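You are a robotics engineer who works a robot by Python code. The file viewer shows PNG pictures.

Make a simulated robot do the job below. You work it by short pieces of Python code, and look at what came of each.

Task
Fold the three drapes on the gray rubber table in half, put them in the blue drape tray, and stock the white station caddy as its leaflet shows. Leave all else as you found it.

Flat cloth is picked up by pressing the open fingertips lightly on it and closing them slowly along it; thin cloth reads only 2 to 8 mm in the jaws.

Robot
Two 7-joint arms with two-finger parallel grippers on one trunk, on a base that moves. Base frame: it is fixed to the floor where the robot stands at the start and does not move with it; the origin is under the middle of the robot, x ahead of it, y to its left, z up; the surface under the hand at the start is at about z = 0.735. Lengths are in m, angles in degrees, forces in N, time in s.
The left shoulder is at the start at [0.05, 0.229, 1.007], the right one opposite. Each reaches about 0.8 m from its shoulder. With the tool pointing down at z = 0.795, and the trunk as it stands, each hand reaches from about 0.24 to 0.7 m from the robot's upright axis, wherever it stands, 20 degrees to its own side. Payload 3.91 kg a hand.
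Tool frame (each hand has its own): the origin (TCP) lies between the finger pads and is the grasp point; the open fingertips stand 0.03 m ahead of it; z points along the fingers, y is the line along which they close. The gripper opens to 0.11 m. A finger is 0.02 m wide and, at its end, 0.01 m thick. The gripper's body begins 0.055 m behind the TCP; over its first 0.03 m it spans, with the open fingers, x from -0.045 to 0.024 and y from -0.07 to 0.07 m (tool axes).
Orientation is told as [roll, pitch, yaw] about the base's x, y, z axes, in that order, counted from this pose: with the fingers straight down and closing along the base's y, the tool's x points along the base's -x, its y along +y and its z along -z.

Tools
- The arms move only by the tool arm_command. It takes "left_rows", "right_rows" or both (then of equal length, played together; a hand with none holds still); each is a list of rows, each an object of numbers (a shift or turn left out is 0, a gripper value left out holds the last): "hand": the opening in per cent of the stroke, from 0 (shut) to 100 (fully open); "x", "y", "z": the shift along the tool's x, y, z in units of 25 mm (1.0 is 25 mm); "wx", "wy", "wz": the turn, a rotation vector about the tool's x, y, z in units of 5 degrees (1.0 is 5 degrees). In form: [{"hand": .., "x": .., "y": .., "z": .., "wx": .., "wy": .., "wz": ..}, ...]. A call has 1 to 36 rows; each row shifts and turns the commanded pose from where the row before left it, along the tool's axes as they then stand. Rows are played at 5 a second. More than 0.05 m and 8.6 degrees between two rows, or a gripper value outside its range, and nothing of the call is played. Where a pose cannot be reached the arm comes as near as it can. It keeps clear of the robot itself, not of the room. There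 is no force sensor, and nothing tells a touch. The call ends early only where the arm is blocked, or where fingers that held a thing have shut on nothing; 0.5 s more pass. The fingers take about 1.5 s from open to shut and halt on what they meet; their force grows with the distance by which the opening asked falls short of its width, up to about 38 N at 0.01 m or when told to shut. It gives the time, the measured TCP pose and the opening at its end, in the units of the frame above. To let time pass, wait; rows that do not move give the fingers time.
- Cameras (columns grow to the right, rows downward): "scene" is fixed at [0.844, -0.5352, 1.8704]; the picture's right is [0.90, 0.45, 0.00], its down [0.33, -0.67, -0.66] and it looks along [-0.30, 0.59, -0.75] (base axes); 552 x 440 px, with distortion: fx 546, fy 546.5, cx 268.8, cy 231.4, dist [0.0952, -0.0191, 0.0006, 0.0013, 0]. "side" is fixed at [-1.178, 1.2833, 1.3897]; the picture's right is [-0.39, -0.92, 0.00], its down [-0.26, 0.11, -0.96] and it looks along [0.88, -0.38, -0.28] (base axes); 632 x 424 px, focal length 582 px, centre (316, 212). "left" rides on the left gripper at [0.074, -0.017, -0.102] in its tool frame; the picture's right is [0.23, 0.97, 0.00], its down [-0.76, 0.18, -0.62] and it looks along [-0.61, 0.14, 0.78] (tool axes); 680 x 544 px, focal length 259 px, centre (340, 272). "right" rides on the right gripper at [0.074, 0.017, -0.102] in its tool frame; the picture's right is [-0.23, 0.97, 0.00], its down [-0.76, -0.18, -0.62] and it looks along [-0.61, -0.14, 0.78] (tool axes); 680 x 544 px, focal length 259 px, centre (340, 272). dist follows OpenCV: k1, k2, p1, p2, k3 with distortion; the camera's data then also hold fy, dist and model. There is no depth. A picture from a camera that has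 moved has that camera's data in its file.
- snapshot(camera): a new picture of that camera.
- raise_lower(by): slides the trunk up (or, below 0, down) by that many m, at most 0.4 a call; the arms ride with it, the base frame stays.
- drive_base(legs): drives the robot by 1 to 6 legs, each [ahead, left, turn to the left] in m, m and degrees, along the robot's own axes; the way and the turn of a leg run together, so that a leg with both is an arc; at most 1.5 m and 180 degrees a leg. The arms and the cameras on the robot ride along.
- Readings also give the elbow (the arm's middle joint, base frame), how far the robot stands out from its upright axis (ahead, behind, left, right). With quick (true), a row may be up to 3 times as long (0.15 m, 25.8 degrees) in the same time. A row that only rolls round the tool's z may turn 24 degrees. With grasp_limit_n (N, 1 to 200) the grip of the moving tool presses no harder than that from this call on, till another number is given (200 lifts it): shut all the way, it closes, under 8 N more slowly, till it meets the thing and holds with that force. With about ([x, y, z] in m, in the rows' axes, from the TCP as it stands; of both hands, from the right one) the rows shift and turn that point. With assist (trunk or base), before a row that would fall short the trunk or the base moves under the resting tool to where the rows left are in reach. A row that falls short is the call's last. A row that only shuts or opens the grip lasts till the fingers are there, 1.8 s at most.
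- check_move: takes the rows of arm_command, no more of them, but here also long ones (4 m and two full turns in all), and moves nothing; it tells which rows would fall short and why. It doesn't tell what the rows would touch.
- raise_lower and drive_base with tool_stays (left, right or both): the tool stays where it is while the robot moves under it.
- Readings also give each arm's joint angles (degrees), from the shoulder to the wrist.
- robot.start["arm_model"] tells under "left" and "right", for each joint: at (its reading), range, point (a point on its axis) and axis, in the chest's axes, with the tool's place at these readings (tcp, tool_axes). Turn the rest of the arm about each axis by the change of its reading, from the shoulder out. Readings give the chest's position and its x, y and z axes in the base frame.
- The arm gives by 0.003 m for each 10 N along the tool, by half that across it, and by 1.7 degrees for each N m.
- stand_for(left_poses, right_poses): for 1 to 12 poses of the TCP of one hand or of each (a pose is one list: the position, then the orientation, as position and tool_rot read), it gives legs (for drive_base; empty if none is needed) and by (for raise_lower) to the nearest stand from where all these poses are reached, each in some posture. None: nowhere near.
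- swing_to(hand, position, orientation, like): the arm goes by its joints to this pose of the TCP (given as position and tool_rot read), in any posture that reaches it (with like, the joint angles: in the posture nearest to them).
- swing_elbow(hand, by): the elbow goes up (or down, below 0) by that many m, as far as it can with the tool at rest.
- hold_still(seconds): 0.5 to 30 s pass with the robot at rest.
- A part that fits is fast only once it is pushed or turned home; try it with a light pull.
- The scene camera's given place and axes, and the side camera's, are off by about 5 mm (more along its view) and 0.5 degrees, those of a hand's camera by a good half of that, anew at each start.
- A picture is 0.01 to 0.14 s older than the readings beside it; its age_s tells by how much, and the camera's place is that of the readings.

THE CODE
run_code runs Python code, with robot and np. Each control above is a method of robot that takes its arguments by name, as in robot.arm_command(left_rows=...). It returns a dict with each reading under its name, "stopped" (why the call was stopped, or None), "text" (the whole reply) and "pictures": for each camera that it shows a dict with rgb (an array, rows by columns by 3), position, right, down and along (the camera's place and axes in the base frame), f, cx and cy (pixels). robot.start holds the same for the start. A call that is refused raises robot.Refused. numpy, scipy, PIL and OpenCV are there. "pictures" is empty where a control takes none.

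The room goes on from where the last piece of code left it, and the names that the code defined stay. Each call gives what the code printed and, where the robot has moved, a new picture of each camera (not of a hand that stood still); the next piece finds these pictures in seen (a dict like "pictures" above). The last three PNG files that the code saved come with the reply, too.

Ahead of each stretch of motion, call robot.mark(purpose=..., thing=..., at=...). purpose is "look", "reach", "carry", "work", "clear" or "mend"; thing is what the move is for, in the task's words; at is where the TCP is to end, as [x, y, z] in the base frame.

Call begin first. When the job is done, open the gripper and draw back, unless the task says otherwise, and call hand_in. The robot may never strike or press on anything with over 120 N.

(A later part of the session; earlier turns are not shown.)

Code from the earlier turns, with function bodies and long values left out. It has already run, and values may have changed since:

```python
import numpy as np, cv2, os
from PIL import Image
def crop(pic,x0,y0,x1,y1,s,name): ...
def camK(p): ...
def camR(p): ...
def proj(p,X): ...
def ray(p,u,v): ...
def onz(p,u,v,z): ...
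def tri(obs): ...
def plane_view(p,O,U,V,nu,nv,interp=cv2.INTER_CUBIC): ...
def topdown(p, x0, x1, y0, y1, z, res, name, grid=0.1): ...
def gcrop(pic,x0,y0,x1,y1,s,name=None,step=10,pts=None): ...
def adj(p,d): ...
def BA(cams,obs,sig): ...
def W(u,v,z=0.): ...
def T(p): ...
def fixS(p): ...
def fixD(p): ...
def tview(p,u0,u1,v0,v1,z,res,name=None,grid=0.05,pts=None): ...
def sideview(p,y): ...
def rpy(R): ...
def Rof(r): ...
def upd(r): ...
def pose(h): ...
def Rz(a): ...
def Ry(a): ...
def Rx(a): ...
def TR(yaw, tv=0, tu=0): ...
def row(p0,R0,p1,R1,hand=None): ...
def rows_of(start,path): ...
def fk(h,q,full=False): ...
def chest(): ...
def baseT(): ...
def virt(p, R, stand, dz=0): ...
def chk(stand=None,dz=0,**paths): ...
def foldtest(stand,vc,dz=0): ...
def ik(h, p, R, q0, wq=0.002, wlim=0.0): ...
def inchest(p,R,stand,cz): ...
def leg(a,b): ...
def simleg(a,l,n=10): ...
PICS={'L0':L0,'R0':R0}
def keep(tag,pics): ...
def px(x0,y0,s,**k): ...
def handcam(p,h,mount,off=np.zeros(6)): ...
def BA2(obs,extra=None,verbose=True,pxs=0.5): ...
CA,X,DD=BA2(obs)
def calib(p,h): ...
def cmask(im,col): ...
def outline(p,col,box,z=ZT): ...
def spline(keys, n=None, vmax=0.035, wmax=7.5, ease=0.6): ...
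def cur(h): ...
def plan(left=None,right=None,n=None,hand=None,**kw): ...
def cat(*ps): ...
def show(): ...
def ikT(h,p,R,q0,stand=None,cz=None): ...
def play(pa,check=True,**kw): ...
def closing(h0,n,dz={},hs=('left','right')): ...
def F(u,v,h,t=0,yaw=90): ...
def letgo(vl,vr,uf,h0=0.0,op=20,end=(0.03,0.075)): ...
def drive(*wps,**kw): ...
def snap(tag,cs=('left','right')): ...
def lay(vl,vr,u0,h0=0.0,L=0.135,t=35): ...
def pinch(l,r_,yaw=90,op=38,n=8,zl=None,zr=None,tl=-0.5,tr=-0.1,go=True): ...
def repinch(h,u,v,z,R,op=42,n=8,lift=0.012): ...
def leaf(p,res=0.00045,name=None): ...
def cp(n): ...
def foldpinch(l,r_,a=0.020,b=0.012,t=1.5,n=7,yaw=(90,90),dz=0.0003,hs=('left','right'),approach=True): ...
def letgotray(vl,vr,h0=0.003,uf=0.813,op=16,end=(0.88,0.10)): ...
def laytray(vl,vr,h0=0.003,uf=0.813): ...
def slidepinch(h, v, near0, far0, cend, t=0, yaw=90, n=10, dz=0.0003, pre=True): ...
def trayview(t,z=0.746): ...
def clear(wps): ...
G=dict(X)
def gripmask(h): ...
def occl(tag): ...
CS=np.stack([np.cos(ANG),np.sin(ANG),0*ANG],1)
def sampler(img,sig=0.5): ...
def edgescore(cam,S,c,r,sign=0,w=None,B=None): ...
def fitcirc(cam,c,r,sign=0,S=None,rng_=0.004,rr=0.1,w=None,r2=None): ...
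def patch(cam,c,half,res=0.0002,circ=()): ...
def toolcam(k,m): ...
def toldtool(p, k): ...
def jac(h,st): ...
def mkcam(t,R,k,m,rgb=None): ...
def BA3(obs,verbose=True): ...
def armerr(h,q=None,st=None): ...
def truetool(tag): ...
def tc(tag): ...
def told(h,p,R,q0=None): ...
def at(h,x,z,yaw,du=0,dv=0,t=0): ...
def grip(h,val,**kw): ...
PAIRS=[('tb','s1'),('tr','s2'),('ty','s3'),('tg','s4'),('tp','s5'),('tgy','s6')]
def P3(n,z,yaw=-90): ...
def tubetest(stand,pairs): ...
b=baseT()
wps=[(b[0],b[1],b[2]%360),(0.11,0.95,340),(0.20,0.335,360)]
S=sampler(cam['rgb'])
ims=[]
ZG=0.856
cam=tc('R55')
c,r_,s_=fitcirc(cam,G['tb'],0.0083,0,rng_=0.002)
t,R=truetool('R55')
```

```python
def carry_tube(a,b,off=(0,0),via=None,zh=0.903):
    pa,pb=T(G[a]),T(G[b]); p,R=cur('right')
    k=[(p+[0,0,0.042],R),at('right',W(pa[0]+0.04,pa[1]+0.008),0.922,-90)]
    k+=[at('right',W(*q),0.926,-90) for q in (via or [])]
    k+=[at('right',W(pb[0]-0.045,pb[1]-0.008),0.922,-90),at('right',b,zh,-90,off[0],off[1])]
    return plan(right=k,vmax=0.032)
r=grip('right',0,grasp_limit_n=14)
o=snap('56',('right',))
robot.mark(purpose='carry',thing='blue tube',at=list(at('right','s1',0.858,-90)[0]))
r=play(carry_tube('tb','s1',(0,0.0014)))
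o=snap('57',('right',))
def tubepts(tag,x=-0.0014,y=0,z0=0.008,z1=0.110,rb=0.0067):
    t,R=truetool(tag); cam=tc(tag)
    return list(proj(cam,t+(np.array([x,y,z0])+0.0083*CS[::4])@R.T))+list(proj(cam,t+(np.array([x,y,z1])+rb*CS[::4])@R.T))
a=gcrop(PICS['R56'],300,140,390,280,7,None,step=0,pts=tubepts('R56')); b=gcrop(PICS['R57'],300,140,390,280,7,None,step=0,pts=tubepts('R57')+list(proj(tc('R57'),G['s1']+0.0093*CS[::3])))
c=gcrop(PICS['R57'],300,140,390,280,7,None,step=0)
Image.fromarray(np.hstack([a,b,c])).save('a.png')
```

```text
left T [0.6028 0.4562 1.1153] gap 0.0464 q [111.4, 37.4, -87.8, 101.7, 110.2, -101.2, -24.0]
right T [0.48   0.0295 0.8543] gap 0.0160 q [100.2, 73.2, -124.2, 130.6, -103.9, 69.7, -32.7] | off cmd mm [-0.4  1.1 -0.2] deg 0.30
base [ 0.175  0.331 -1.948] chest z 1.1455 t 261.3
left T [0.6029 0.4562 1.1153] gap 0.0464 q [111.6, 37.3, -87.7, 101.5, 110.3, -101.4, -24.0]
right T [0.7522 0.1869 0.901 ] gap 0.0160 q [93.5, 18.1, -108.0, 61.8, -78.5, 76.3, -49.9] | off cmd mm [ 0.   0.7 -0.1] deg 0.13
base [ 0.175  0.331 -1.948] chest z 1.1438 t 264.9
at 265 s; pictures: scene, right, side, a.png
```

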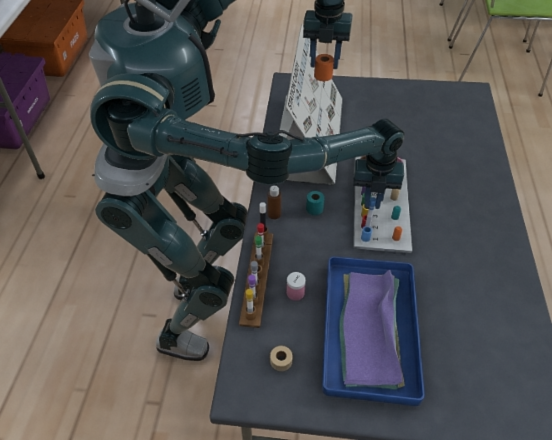

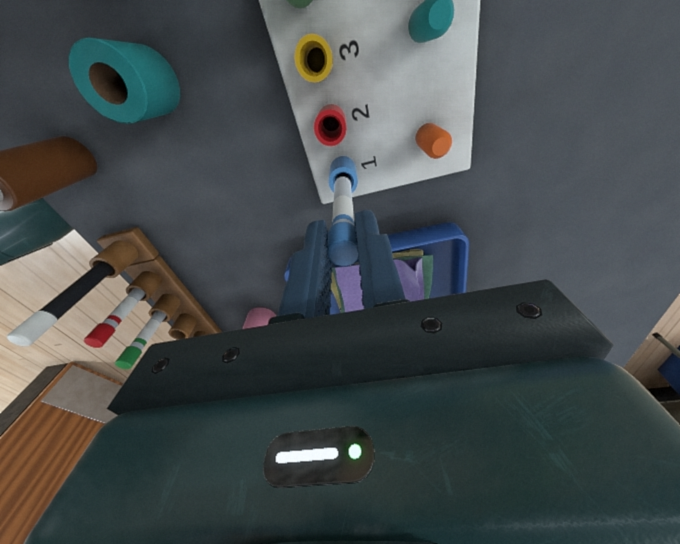

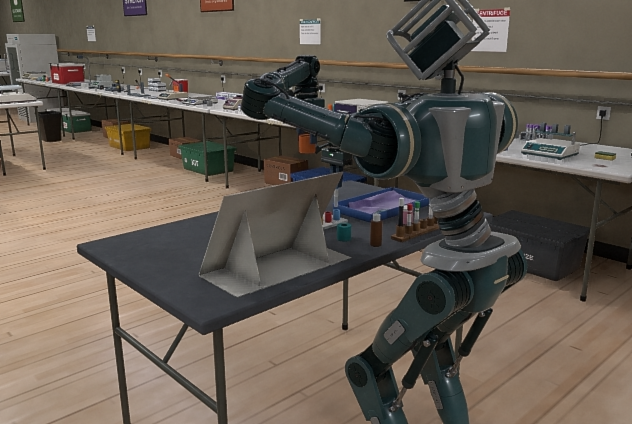

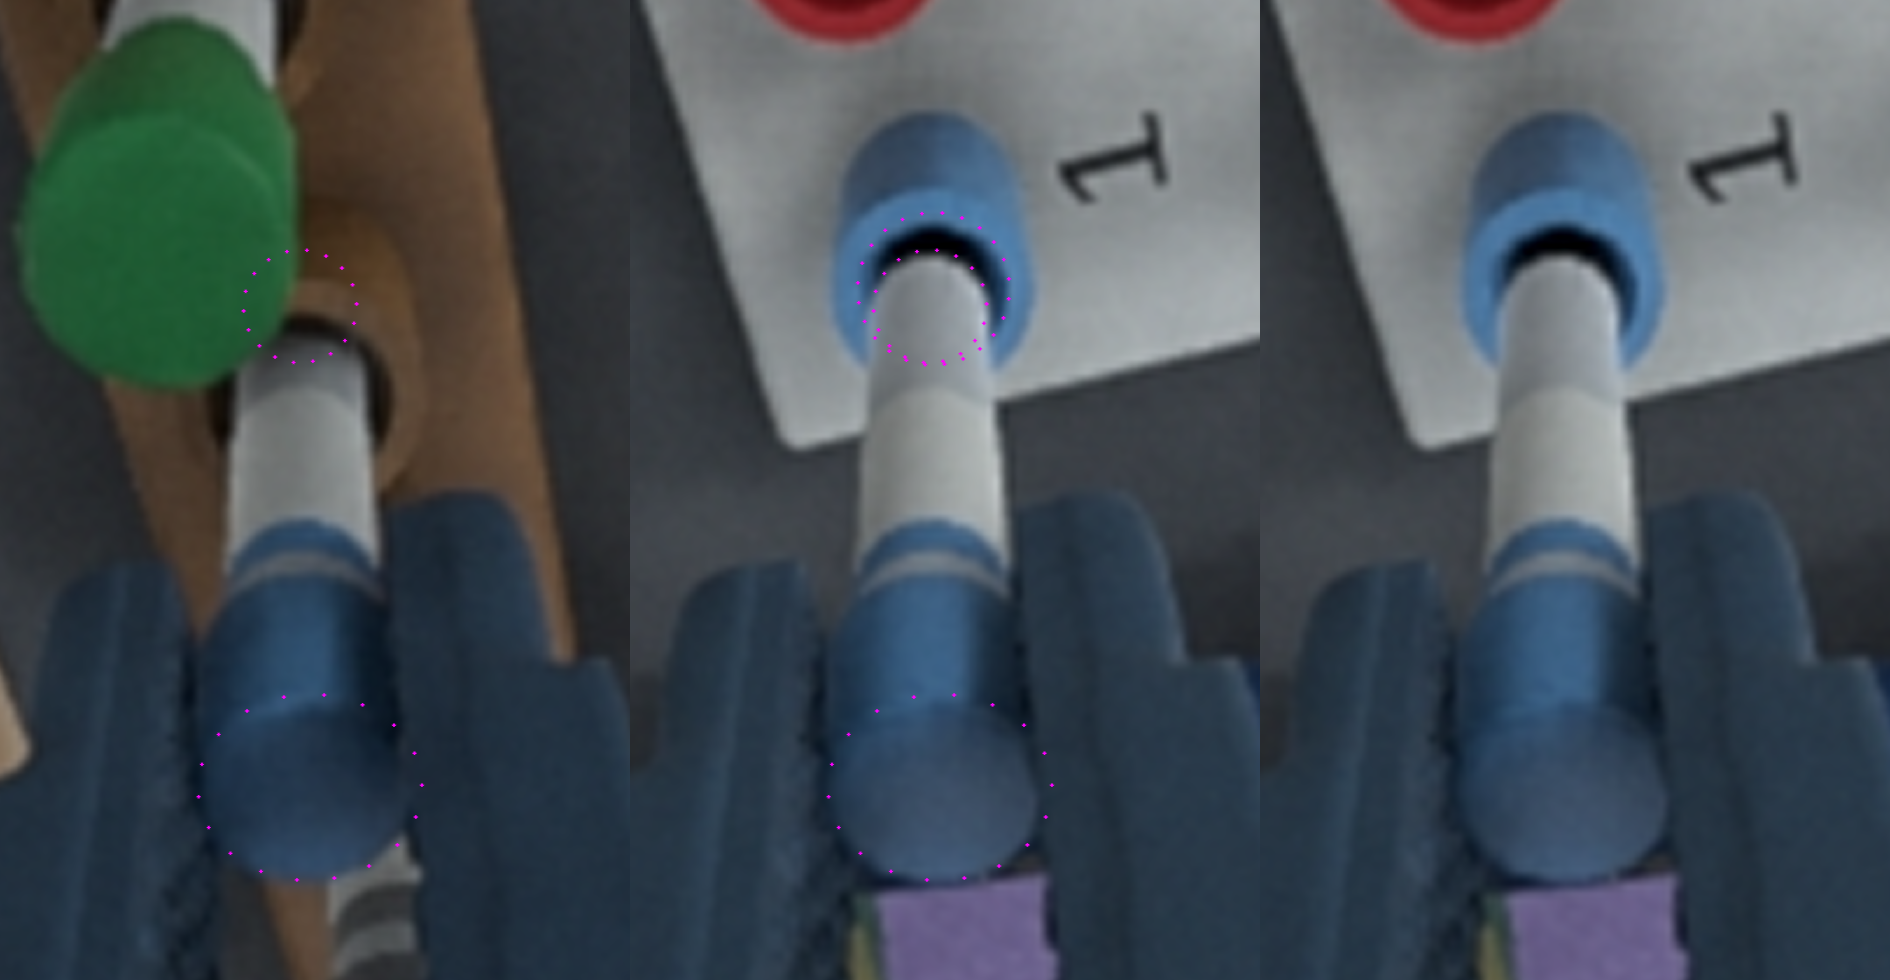

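```python
cam=tc('R57'); S=sampler(cam['rgb'])
for n in('s2','s3'):
    c,r_,s_=fitcirc(cam,G[n],0.0093,1,S,rng_=0.002,r2=0.0123); print(n,(T(c-G[n])*1000).round(1),round(r_*1000,1))
t,R=truetool('R57'); tip=t+R@np.array([-0.0014,0,0.110]); print('tip',T(tip).round(4),'s1',T(G['s1']).round(4))
gcrop(cam,280,20,370,160,7,'a.png',step=0)
gcrop(cam,370,215,480,310,9,'b.png',step=0)
```

```text
s2 [-0.3 -0.6  0. ] 9.1
s3 [-0.3 -0.7  0. ] 9.1
tip [0.7523 0.1825 0.7929] s1 [0.7525 0.1814 0.7842]
at 265 s; pictures: a.png, b.png
```

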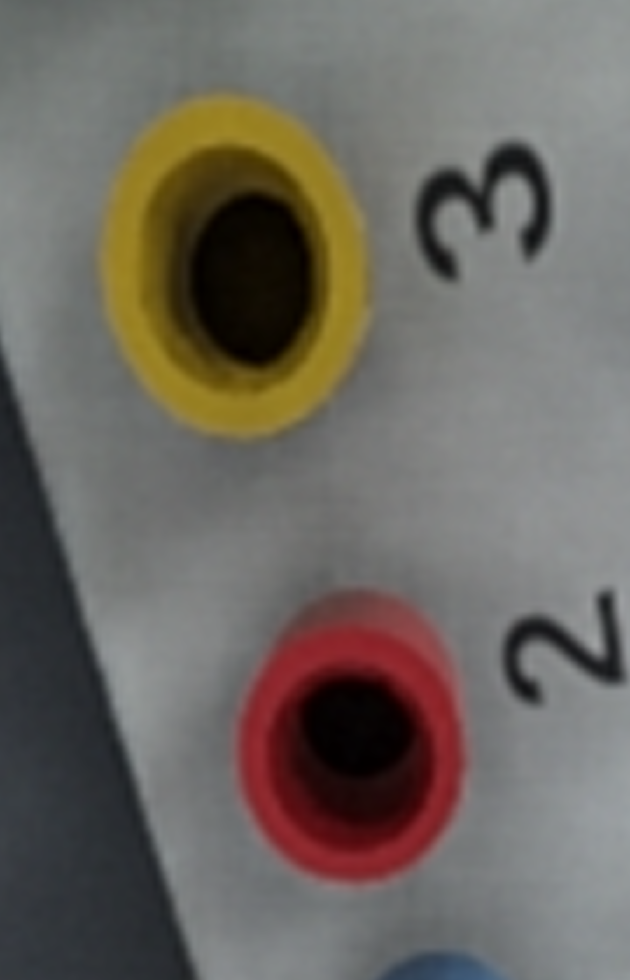

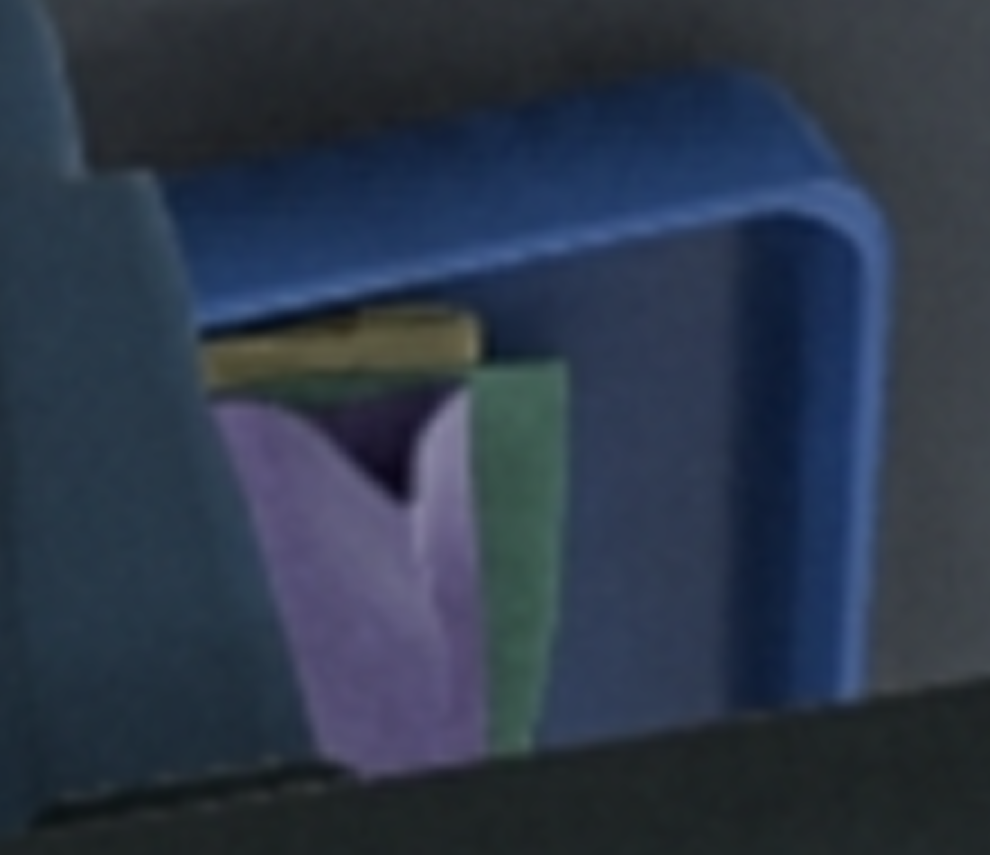

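```python
def lower(h,dxy,z_true,n=7,first=0.003):
    tag=[k for k in PICS if k[0]==h[0].upper()][-1]; t,_=truetool(tag); p,R=cur(h)
    q=p+np.array([dxy[0],dxy[1],0]); dz=z_true-t[2]
    s=np.linspace(0,1,n+1)[1:]; s=1-(1-s)**1.5
    return {h:[(q+[0,0,-first],R,None)]+[(q+[0,0,-first+(dz+first)*x],R,None) for x in s]}
robot.mark(purpose='work',thing='blue tube',at=list(at('right','s1',0.856,-90)[0]))
r=play(lower('right',W(-0.0001,-0.0017),0.856))
o=snap('58',('right','scene'))
print(T(truetool('R58')[0]))
a=gcrop(PICS['R57'],300,140,390,280,6,None,step=0); b=gcrop(PICS['R58'],300,140,390,280,6,None,step=0,pts=proj(tc('R58'),G['s1']+0.0123*CS[::3]))
Image.fromarray(np.hstack([a,b])).save('a.png')
```

```text
left T [0.6028 0.4562 1.1153] gap 0.0464 q [111.4, 37.4, -87.8, 101.7, 110.2, -101.2, -24.0]
right T [0.7523 0.1853 0.8541] gap 0.0160 q [89.2, 16.7, -110.7, 59.2, -79.3, 71.2, -50.9] | off cmd mm [ 0.2  0.8 -0.1] deg 0.20
base [ 0.175  0.331 -1.948] chest z 1.1458 t 266.8
[0.75184953 0.18177621 0.85589843]
at 267 s; pictures: scene, right, side, a.png
```

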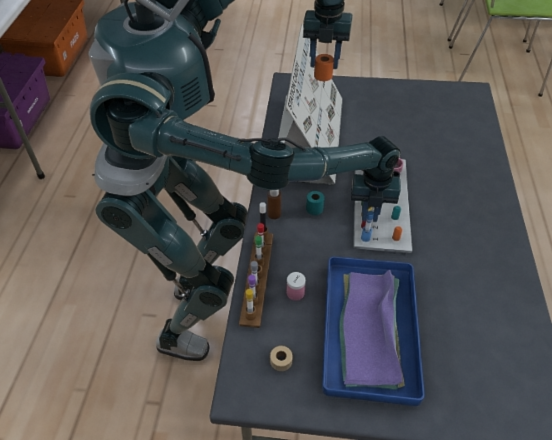

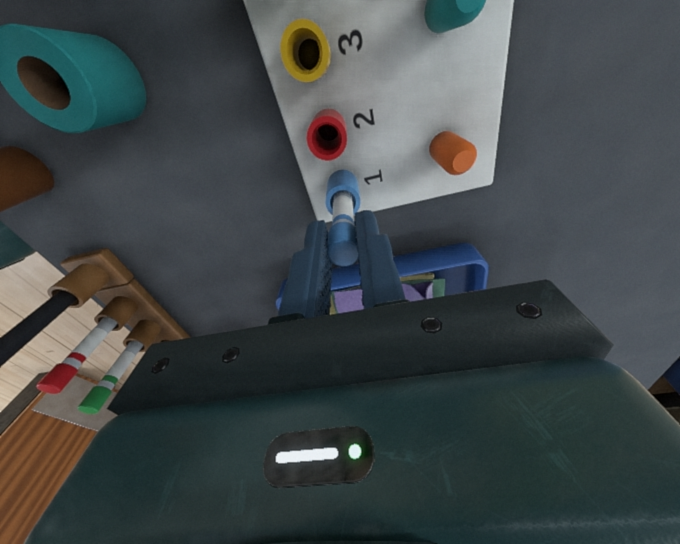

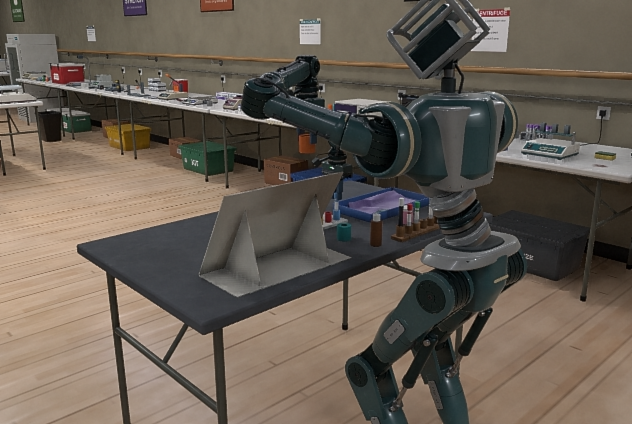

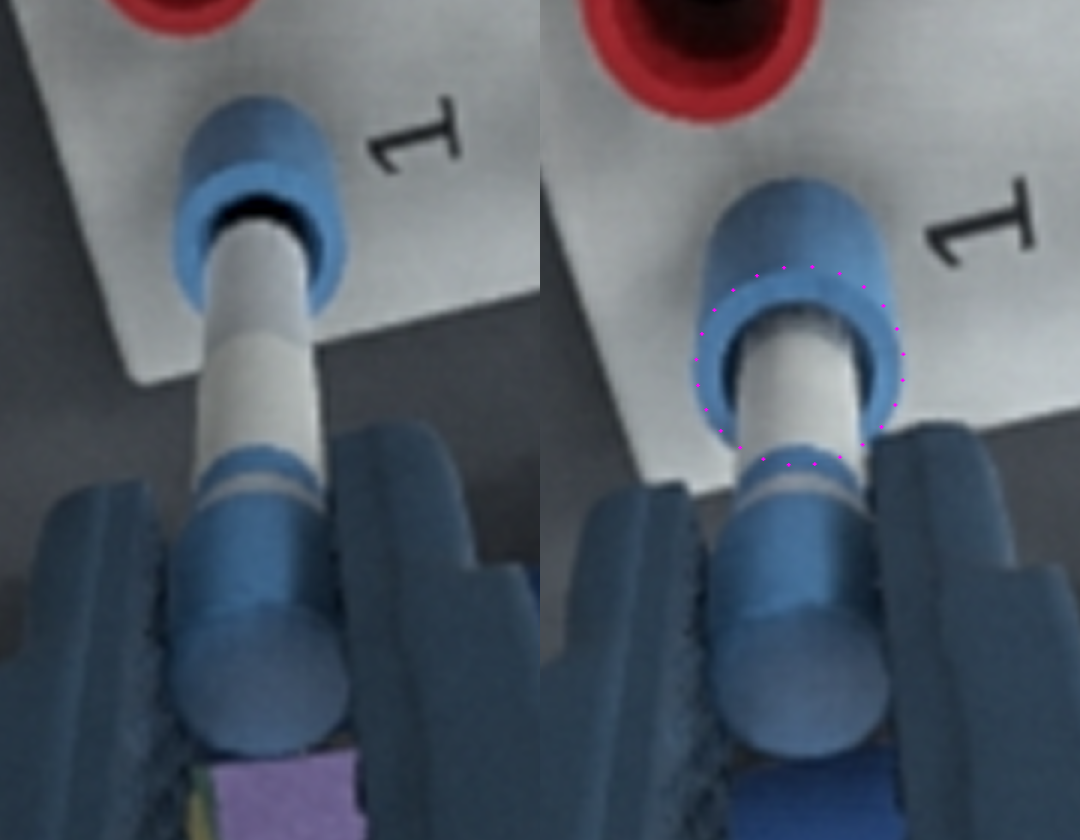

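```python
def push(h,dz,n=3,**kw):
    p,R=cur(h); return play({h:[(p+[0,0,dz*s],R,None) for s in np.linspace(0,1,n+1)[1:]]},check=False,**kw)
r=push('right',-0.006)
o=snap('59',('right','scene'))
print(T(truetool('R59')[0]))
a=gcrop(PICS['R58'],300,140,390,280,6,None,step=0); b=gcrop(PICS['R59'],300,140,390,280,6,None,step=0,pts=proj(tc('R59'),G['s1']+0.0123*CS[::3]))
Image.fromarray(np.hstack([a,b])).save('a.png')
```

```text
left T [0.6018 0.4565 1.1156] gap 0.0464 q [111.4, 37.4, -87.8, 101.7, 110.2, -101.2, -24.0]
right T [0.7528 0.1855 0.854 ] gap 0.0160 q [89.1, 16.5, -110.7, 58.7, -79.4, 71.2, -51.0] | off cmd mm [0.7 1.1 5.8] deg 0.38
base [ 0.174  0.331 -1.948] chest z 1.1459 t 267.6
[0.75233214 0.18198974 0.85573686]
at 268 s; pictures: scene, side, a.png
```

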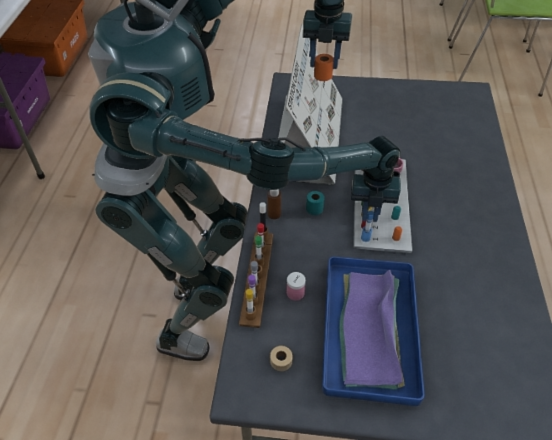

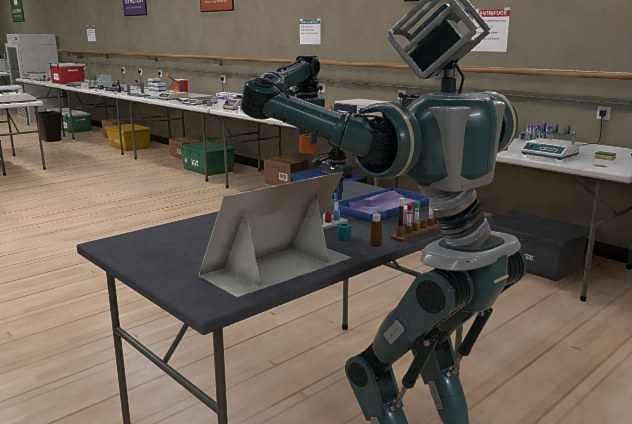

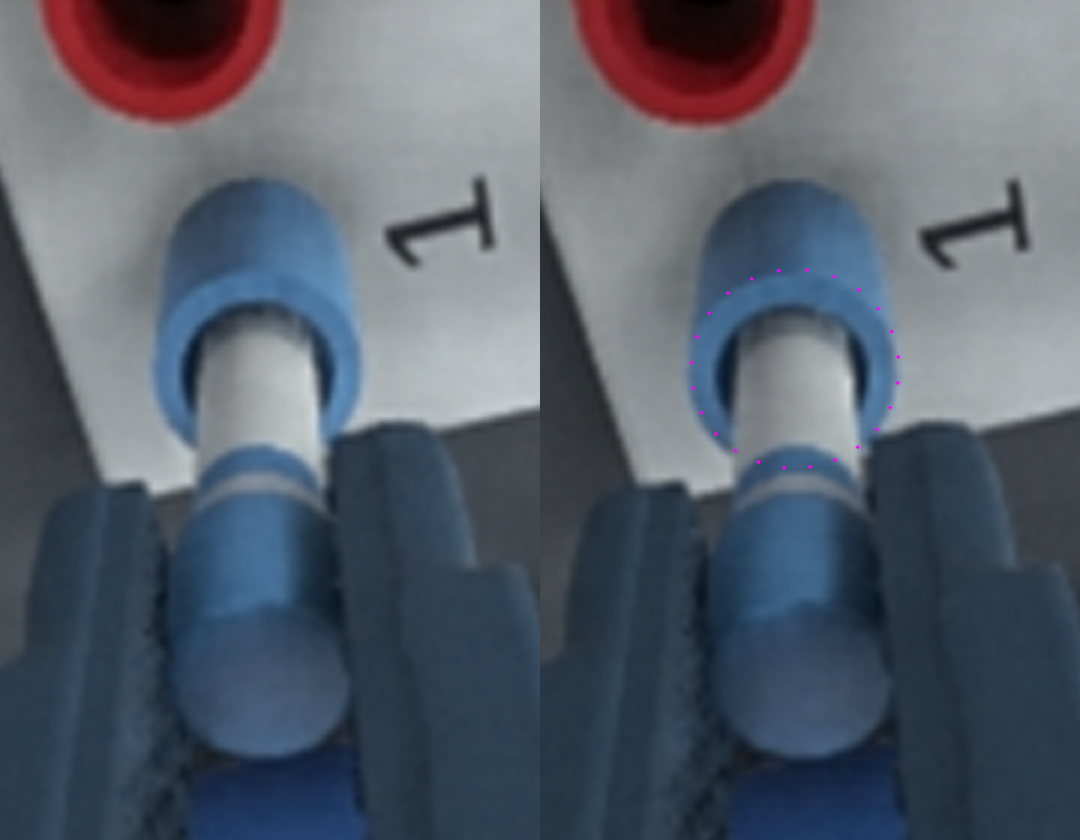

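```python
r=push('right',+0.010)
o=snap('60',('right','scene'))
print(T(truetool('R60')[0]))
cam=tc('R60'); S=sampler(cam['rgb'])
for n in('s2','s3'):
    c,r_,s_=fitcirc(cam,G[n],0.0093,1,S,rng_=0.002,r2=0.0123); print(n,(T(c-G[n])*1000).round(1),round(r_*1000,2))
cam=tc('R58'); S=sampler(cam['rgb'])
for n in('s2','s3'):
    c,r_,s_=fitcirc(cam,G[n],0.0093,1,S,rng_=0.002,r2=0.0123); print(n,(T(c-G[n])*1000).round(1),round(r_*1000,2))
a=gcrop(PICS['R58'],270,10,500,280,3.2,None,step=0); b=gcrop(PICS['R60'],270,10,500,280,3.2,None,step=0,pts=list(proj(tc('R60'),G['s1']+0.0123*CS[::3]))+list(proj(tc('R60'),G['s3']+0.0123*CS[::3])))
Image.fromarray(np.hstack([a,b])).save('a.png')
```

```text
left T [0.6031 0.4567 1.1154] gap 0.0464 q [111.4, 37.4, -87.8, 101.6, 110.1, -101.2, -24.0]
right T [0.7527 0.1846 0.8582] gap 0.0160 q [89.6, 16.9, -110.5, 59.4, -79.2, 71.6, -50.9] | off cmd mm [ 0.6  0.1 -0. ] deg 0.20
base [ 0.175  0.331 -1.948] chest z 1.1457 t 268.4
[0.75239405 0.1812403  0.85981742]
s2 [-0.2 -0.6  0. ] 9.2
s3 [-0.2 -0.6  0. ] 9.18
s2 [-0.5 -0.6  0. ] 9.21
s3 [-0.4 -0.7  0. ] 9.2
at 268 s; pictures: scene, right, side, a.png
```

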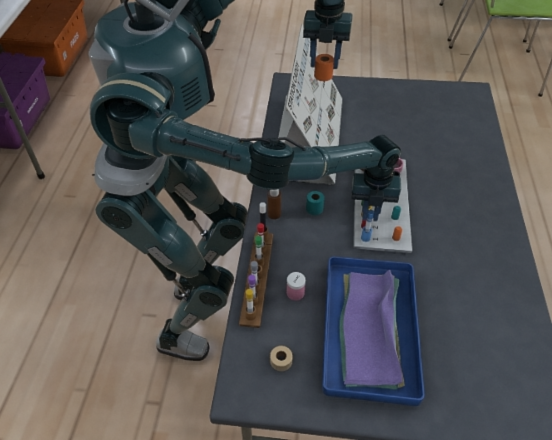

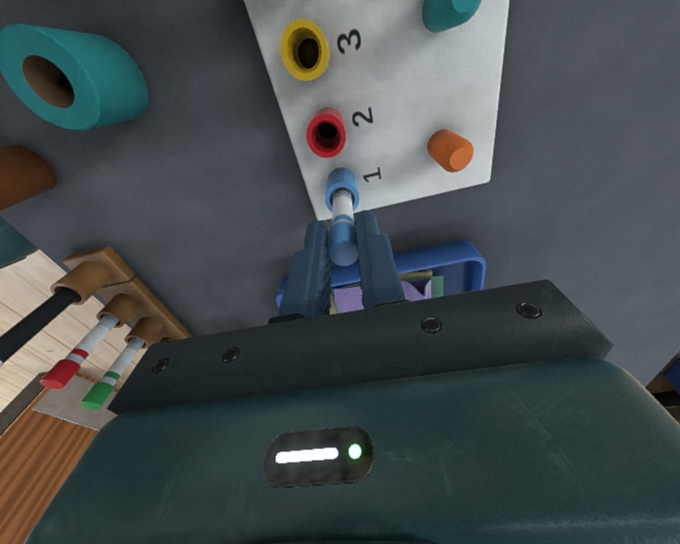

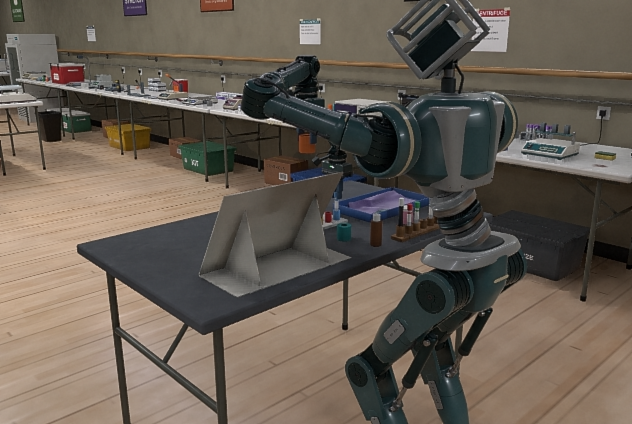

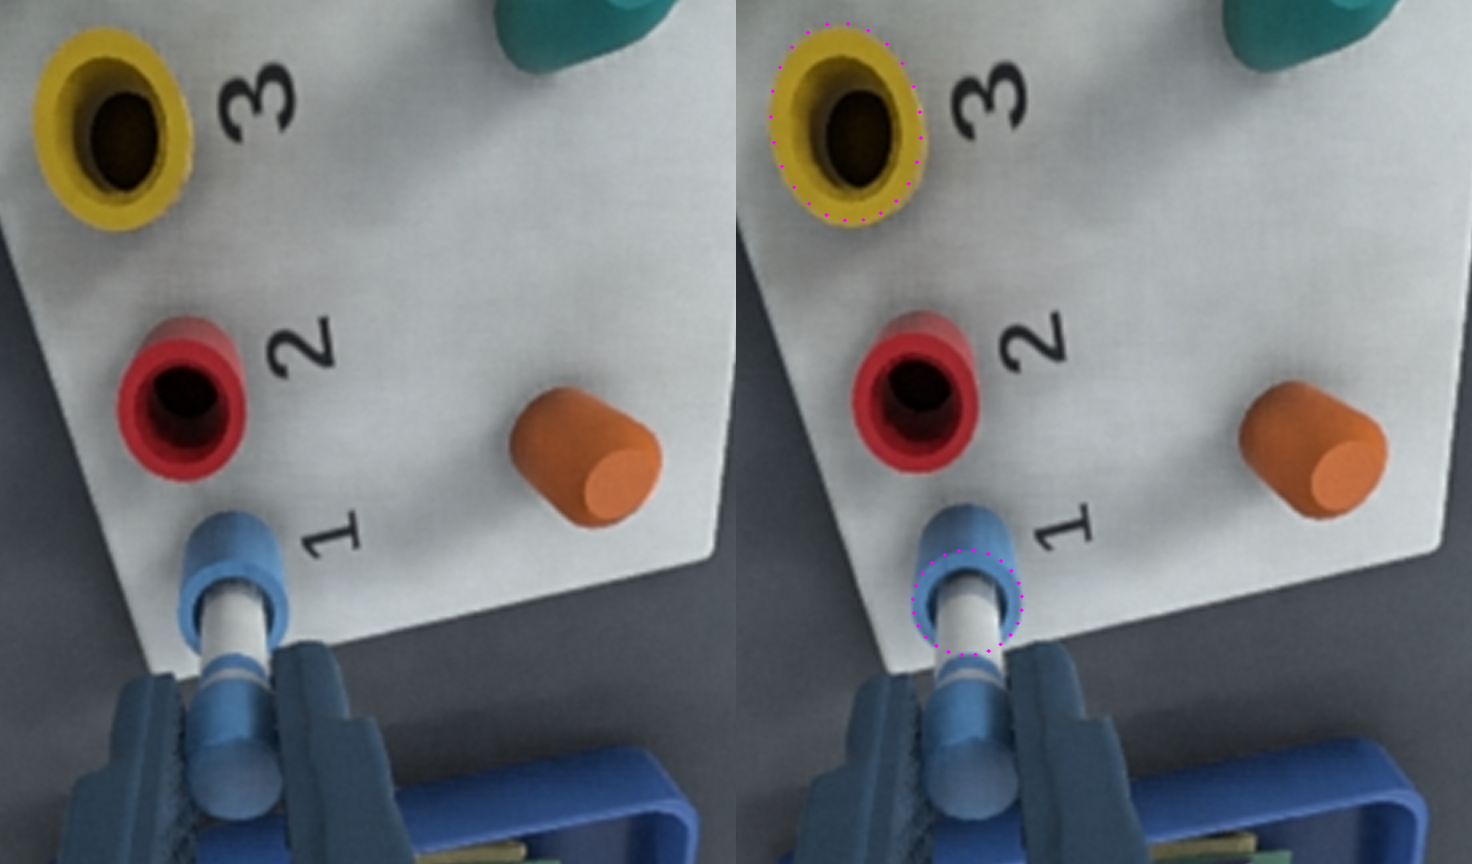

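```python
show()
```

```text
left T [0.6031 0.4567 1.1154] gap 0.0464 q [111.4, 37.4, -87.8, 101.6, 110.1, -101.2, -24.0]
right T [0.7527 0.1846 0.8582] gap 0.0160 q [89.6, 16.9, -110.5, 59.4, -79.2, 71.6, -50.9] | off cmd mm [ 0.6  0.1 -0. ] deg 0.20
base [ 0.175  0.331 -1.948] chest z 1.1457 t 268.4
at 268 s; pictures: none, as the robot has not moved
```

```python
p0,R0=cur('right'); print('cmd',T(p0),'pose',T(pose('right')[0]))
ZSEAT=p0[2]-0.004
robot.mark(purpose='work',thing='blue tube in sleeve 1',at=[float(p0[0]),float(p0[1]),float(ZSEAT)])
zs=[0.018,0.036,0.040,0.034,0.018,0.006,0.000,-0.004,-0.008]
play({'right':[(p0+[0,0,z],R0,0 if i==0 else None) for i,z in enumerate(zs)]},check=False,grasp_limit_n=30)
print('z',pose('right')[0][2]-ZSEAT)
for d in (0.005,0.006):
    push('right',-d,2); print('over',round((ZSEAT-cur('right')[0][2])*1000,1),'z',round((pose('right')[0][2]-ZSEAT)*1000,2))
snap('61',('right','scene'))
gcrop(PICS['R61'],200,150,480,420,3,'a.png',step=0,pts=tubepts('R61'))
```

```text
cmd [0.752096   0.18444004 0.85821851] pose [0.75267478 0.18458028 0.8582    ]
left T [0.6024 0.4567 1.1157] gap 0.0464 q [111.4, 37.4, -87.8, 101.7, 110.1, -101.2, -24.0]
right T [0.752  0.1851 0.8539] gap 0.0156 q [88.8, 16.7, -110.1, 59.0, -79.9, 71.5, -50.9] | off cmd mm [-0.1  0.7  3.7] deg 0.29
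base [ 0.174  0.331 -1.948] chest z 1.1459 t 270.5
z -0.0003185101297157322
left T [0.6017 0.4566 1.1158] gap 0.0464 q [111.4, 37.4, -87.8, 101.7, 110.1, -101.2, -24.0]
right T [0.7523 0.1855 0.8539] gap 0.0156 q [88.7, 16.4, -110.0, 58.4, -79.9, 71.8, -51.1] | off cmd mm [0.2 1.  8.7] deg 0.21
base [ 0.173  0.331 -1.954] chest z 1.1459 t 271.0
over 9.0 z -0.32
left T [0.6008 0.4568 1.1161] gap 0.0464 q [111.3, 37.4, -87.8, 101.7, 110.1, -101.1, -24.0]
right T [0.7531 0.1858 0.8537] gap 0.0156 q [88.5, 16.3, -109.8, 57.8, -79.8, 71.7, -51.5] | off cmd mm [ 1.   1.4 14.5] deg 0.33
base [ 0.172  0.331 -1.948] chest z 1.1459 t 271.8
over 15.0 z -0.52
at 272 s; pictures: scene, right, side, a.png
```

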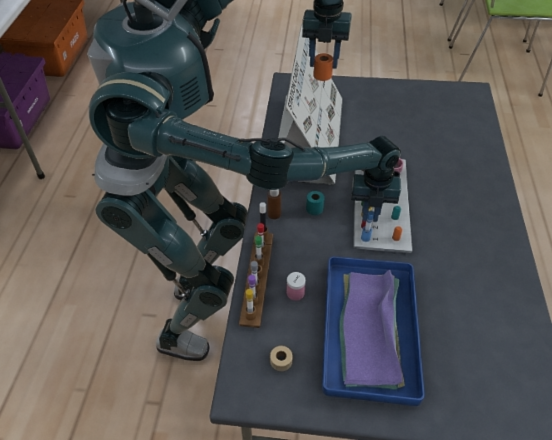

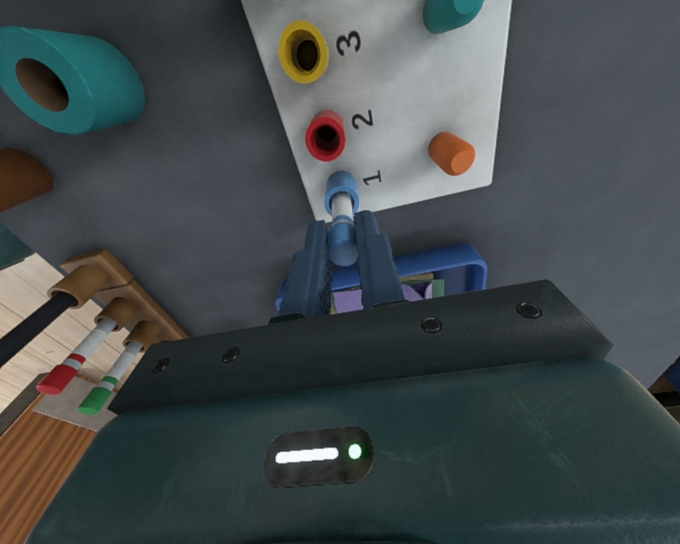

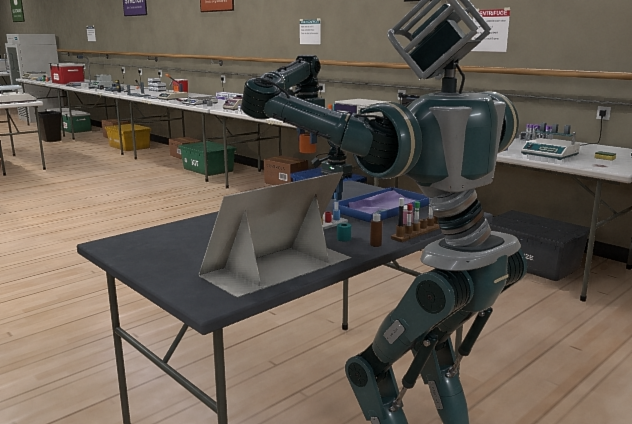

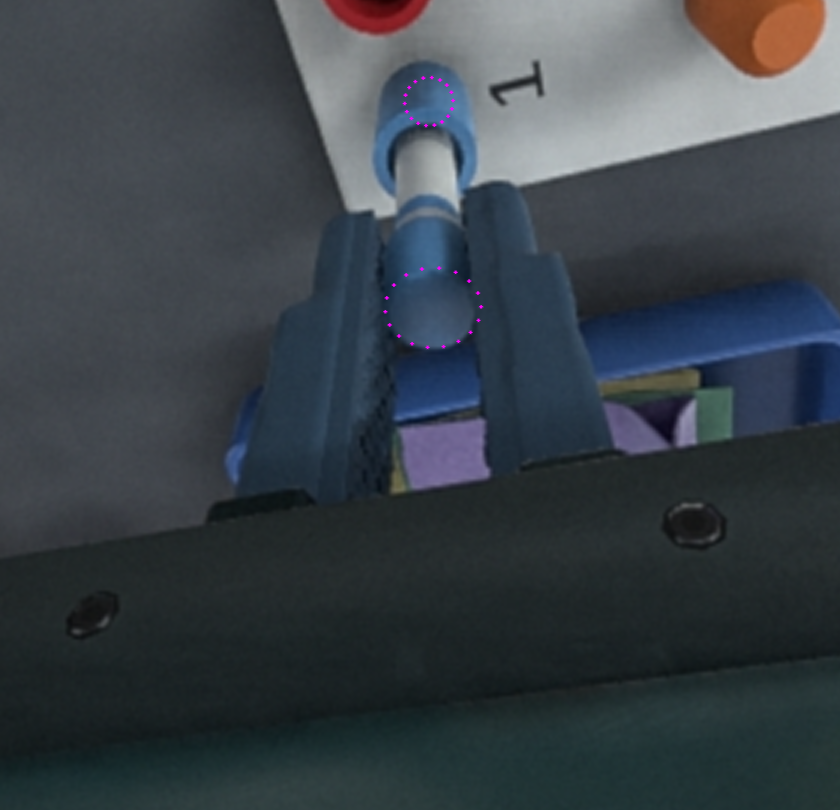

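```python
p,R=cur('right')
robot.mark(purpose='work',thing='blue tube in sleeve 1',at=[float(p[0]),float(p[1]),float(ZSEAT+0.0015)])
push('right',ZSEAT+0.0015-p[2],3); print('z above seat',round((pose('right')[0][2]-ZSEAT)*1000,2))
snap('62',('right','scene'))
gcrop(PICS['R62'],200,150,480,420,3,'a.png',step=0,pts=tubepts('R62'))
```

```text
left T [0.6029 0.4565 1.1159] gap 0.0464 q [111.4, 37.4, -87.8, 101.6, 110.2, -101.3, -24.1]
right T [0.7524 0.1853 0.8558] gap 0.0156 q [89.0, 16.8, -109.8, 59.1, -80.0, 71.9, -50.9] | off cmd mm [0.3 0.9 0.1] deg 0.20
base [ 0.175  0.331 -1.948] chest z 1.1457 t 272.9
z above seat 1.58
at 273 s; pictures: scene, side, a.png
```

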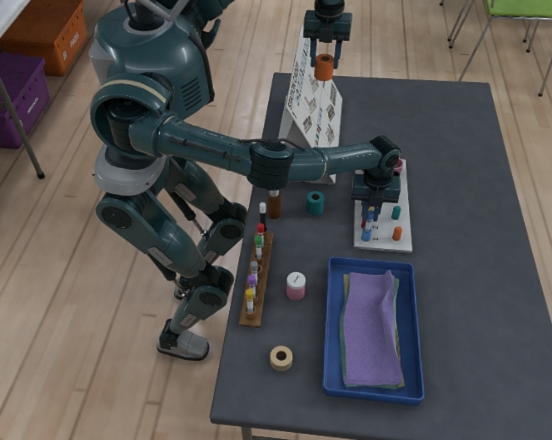

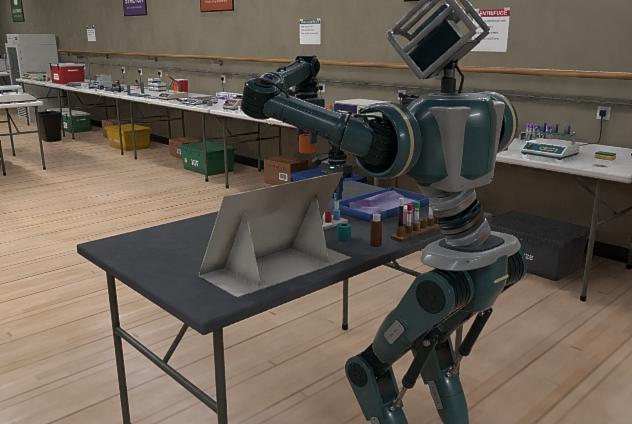

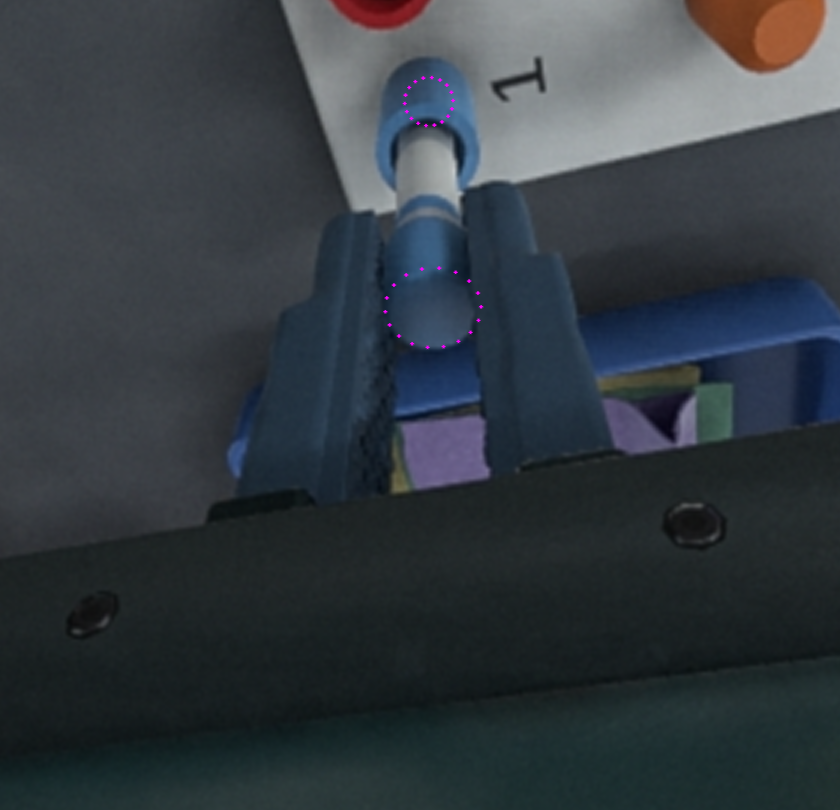

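```python
def to_tube(name,first=None):
    p,R=cur('right'); a=T(p); b=T(G[name])
    k=[(p+[0,0,0.036],R),at('right',W(a[0]-0.045,a[1]-0.012),0.912,-90)]
    k+=[at('right',W(*q),0.914,-90) for q in (first or [])]
    k+=[at('right',W(b[0]+0.04,b[1]+0.006),0.910,-90),at('right',name,0.888,-90),at('right',name,ZG,-90)]
    return plan(right=k,vmax=0.034)
p,R=cur('right')
robot.mark(purpose='carry',thing='blue tube',at=[float(p[0]),float(p[1]),float(ZSEAT)])
push('right',ZSEAT-0.0005-p[2],1)
robot.mark(purpose='clear',thing='blue tube',at=[float(p[0]),float(p[1]),float(ZSEAT)])
grip('right',36,grasp_limit_n=14)
pa=to_tube('tr')
print(len(pa['right'])); print(np.array([T(q[0]) for q in pa['right']]).round(3))
robot.mark(purpose='reach',thing='red tube',at=[float(x) for x in pa['right'][-1][0]])
play(pa)
snap('63',('right','scene'))
gcrop(PICS['R63'],200,120,480,400,3,'a.png',step=0,pts=tubepts('R63',x=0))
print(T(truetool('R63')[0]))
```

```text
left T [0.603  0.4565 1.1156] gap 0.0464 q [111.4, 37.4, -87.8, 101.7, 110.2, -101.2, -24.0]
right T [0.7525 0.1854 0.854 ] gap 0.0156 q [88.8, 16.8, -109.8, 59.1, -80.0, 71.7, -50.9] | off cmd mm [0.4 0.9 0.3] deg 0.20
base [ 0.175  0.331 -1.948] chest z 1.1458 t 273.4
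left T [0.603  0.4565 1.1155] gap 0.0464 q [111.4, 37.4, -87.8, 101.7, 110.1, -101.2, -24.0]
right T [0.7526 0.1853 0.8541] gap 0.0395 q [88.8, 16.8, -109.8, 59.1, -80.1, 71.7, -50.9] | off cmd mm [0.5 0.9 0.4] deg 0.20
base [ 0.175  0.331 -1.948] chest z 1.1458 t 274.2
15
[[0.752 0.184 0.868]
 [0.752 0.184 0.885]
 [0.746 0.183 0.898]
 [0.72  0.178 0.908]
 [0.692 0.172 0.91 ]
 [0.663 0.163 0.91 ]
 [0.633 0.152 0.91 ]
 [0.601 0.14  0.91 ]
 [0.571 0.129 0.909]
 [0.542 0.12  0.909]
 [0.516 0.114 0.908]
 [0.489 0.11  0.898]
 [0.48  0.109 0.884]
 [0.48  0.109 0.868]
 [0.48  0.109 0.854]]
left T [0.603  0.4565 1.1156] gap 0.0464 q [111.4, 37.4, -87.8, 101.7, 110.1, -101.2, -24.0]
right T [0.4798 0.1098 0.8543] gap 0.0395 q [98.8, 56.2, -123.6, 132.5, -104.4, 67.1, -14.0] | off cmd mm [ 0.   1.  -0.1] deg 0.18
base [ 0.175  0.331 -1.948] chest z 1.1461 t 278.3
[0.48039805 0.10737967 0.85575402]
at 278 s; pictures: scene, right, side, a.png
```

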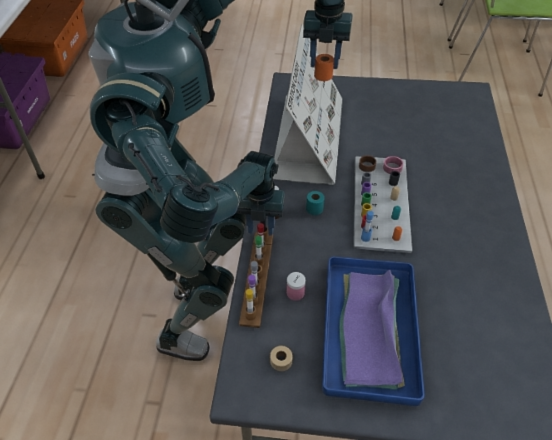

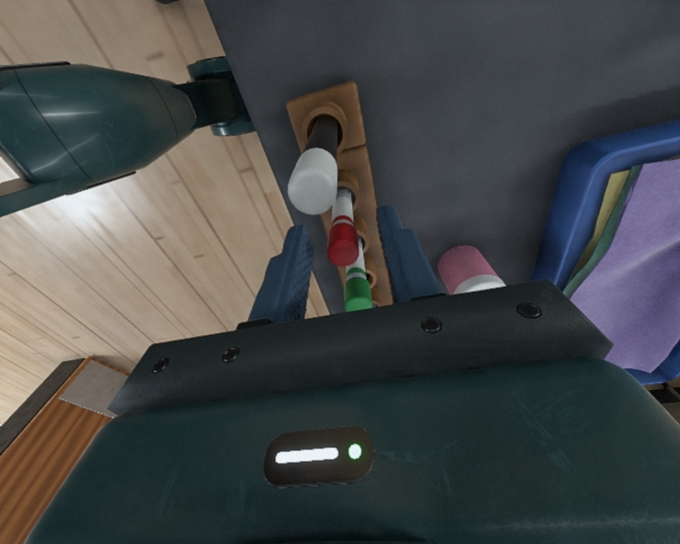

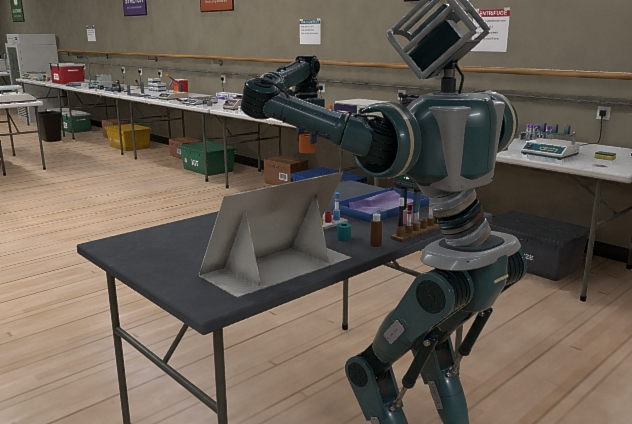

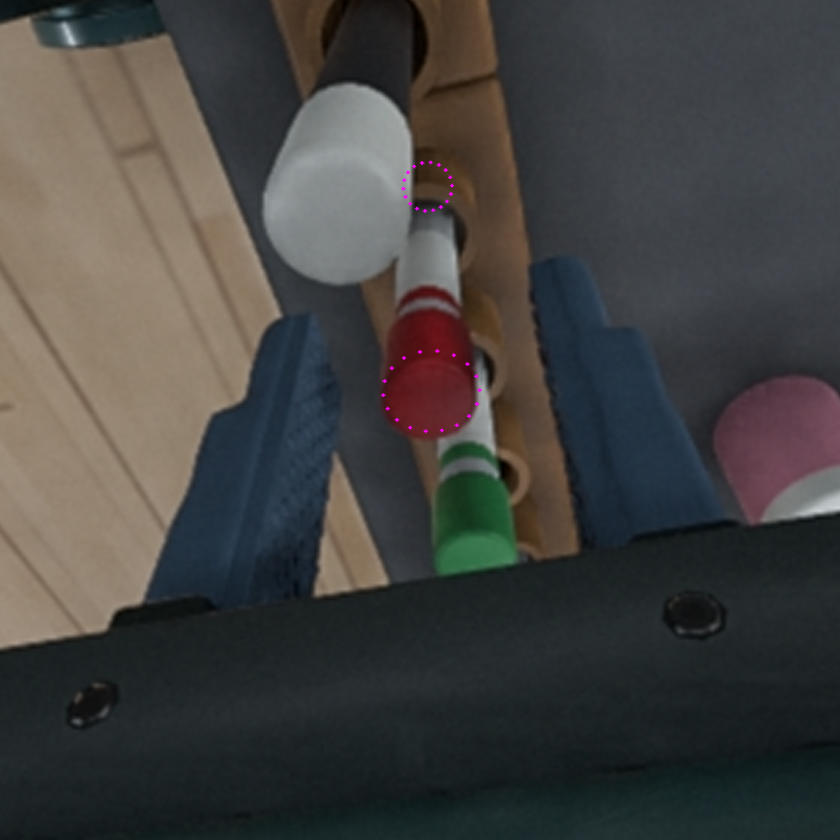

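```python
def meas_sleeve(tag,name,r=0.0092,r2=None):
    cam=tc(tag); c,rr,s=fitcirc(cam,np.array(G[name],float),r,+1,rng_=0.002)
    t,R=truetool(tag); tip=t+R@np.array([-0.0014,0,0.110])
    print(name,'meas',T(c).round(4),'r',round(rr,4),'off G mm',((T(c)-T(G[name]))*1000).round(1),'tip',T(tip).round(4),'sleeve-tip mm',((T(c)-T(tip))*1000).round(1))
    return c,tip
robot.mark(purpose='reach',thing='red tube',at=[float(x) for x in cur('right')[0]])
grip('right',0,grasp_limit_n=14)
pa=carry_tube('tr','s2',off=(-0.0003,-0.0001))
print(np.array([T(q[0]) for q in pa['right']]).round(3))
robot.mark(purpose='carry',thing='red tube',at=[float(x) for x in at('right','s2',ZG,-90)[0]])
play(pa)
snap('64',('right','scene'))
c,tip=meas_sleeve('R64','s2')
gcrop(PICS['R64'],260,120,420,300,5,'a.png',step=0,pts=tubepts('R64')+list(proj(tc('R64'),c+0.0092*CS[::4])))
```

```text
left T [0.603  0.4565 1.1154] gap 0.0464 q [111.4, 37.4, -87.8, 101.7, 110.1, -101.2, -24.0]
right T [0.4798 0.1098 0.8541] gap 0.0160 q [98.8, 56.2, -123.5, 132.5, -104.4, 67.1, -14.0] | off cmd mm [ 0.   1.  -0.3] deg 0.18
base [ 0.175  0.331 -1.948] chest z 1.1461 t 280.6
[[0.48  0.109 0.868]
 [0.48  0.109 0.885]
 [0.481 0.109 0.901]
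 [0.502 0.113 0.916]
 [0.529 0.119 0.92 ]
 [0.554 0.131 0.92 ]
 [0.581 0.147 0.92 ]
 [0.609 0.165 0.92 ]
 [0.636 0.184 0.92 ]
 [0.662 0.2   0.92 ]
 [0.686 0.212 0.92 ]
 [0.708 0.219 0.92 ]
 [0.726 0.223 0.915]
 [0.741 0.225 0.907]
 [0.751 0.227 0.901]]
left T [0.6028 0.4564 1.1154] gap 0.0464 q [111.4, 37.4, -87.8, 101.7, 110.2, -101.2, -24.0]
right T [0.7515 0.2272 0.9003] gap 0.0160 q [93.2, 12.3, -108.6, 58.6, -77.4, 76.2, -47.5] | off cmd mm [-0.   0.5 -0.8] deg 0.11
base [ 0.175  0.331 -1.948] chest z 1.1457 t 284.0
s2 meas [0.7521 0.2224 0.7841] r 0.009 off G mm [-0.3 -1.   0. ] tip [0.7517 0.2227 0.7921] sleeve-tip mm [ 0.4 -0.3 -7.9]
at 284 s; pictures: scene, right, side, a.png
```

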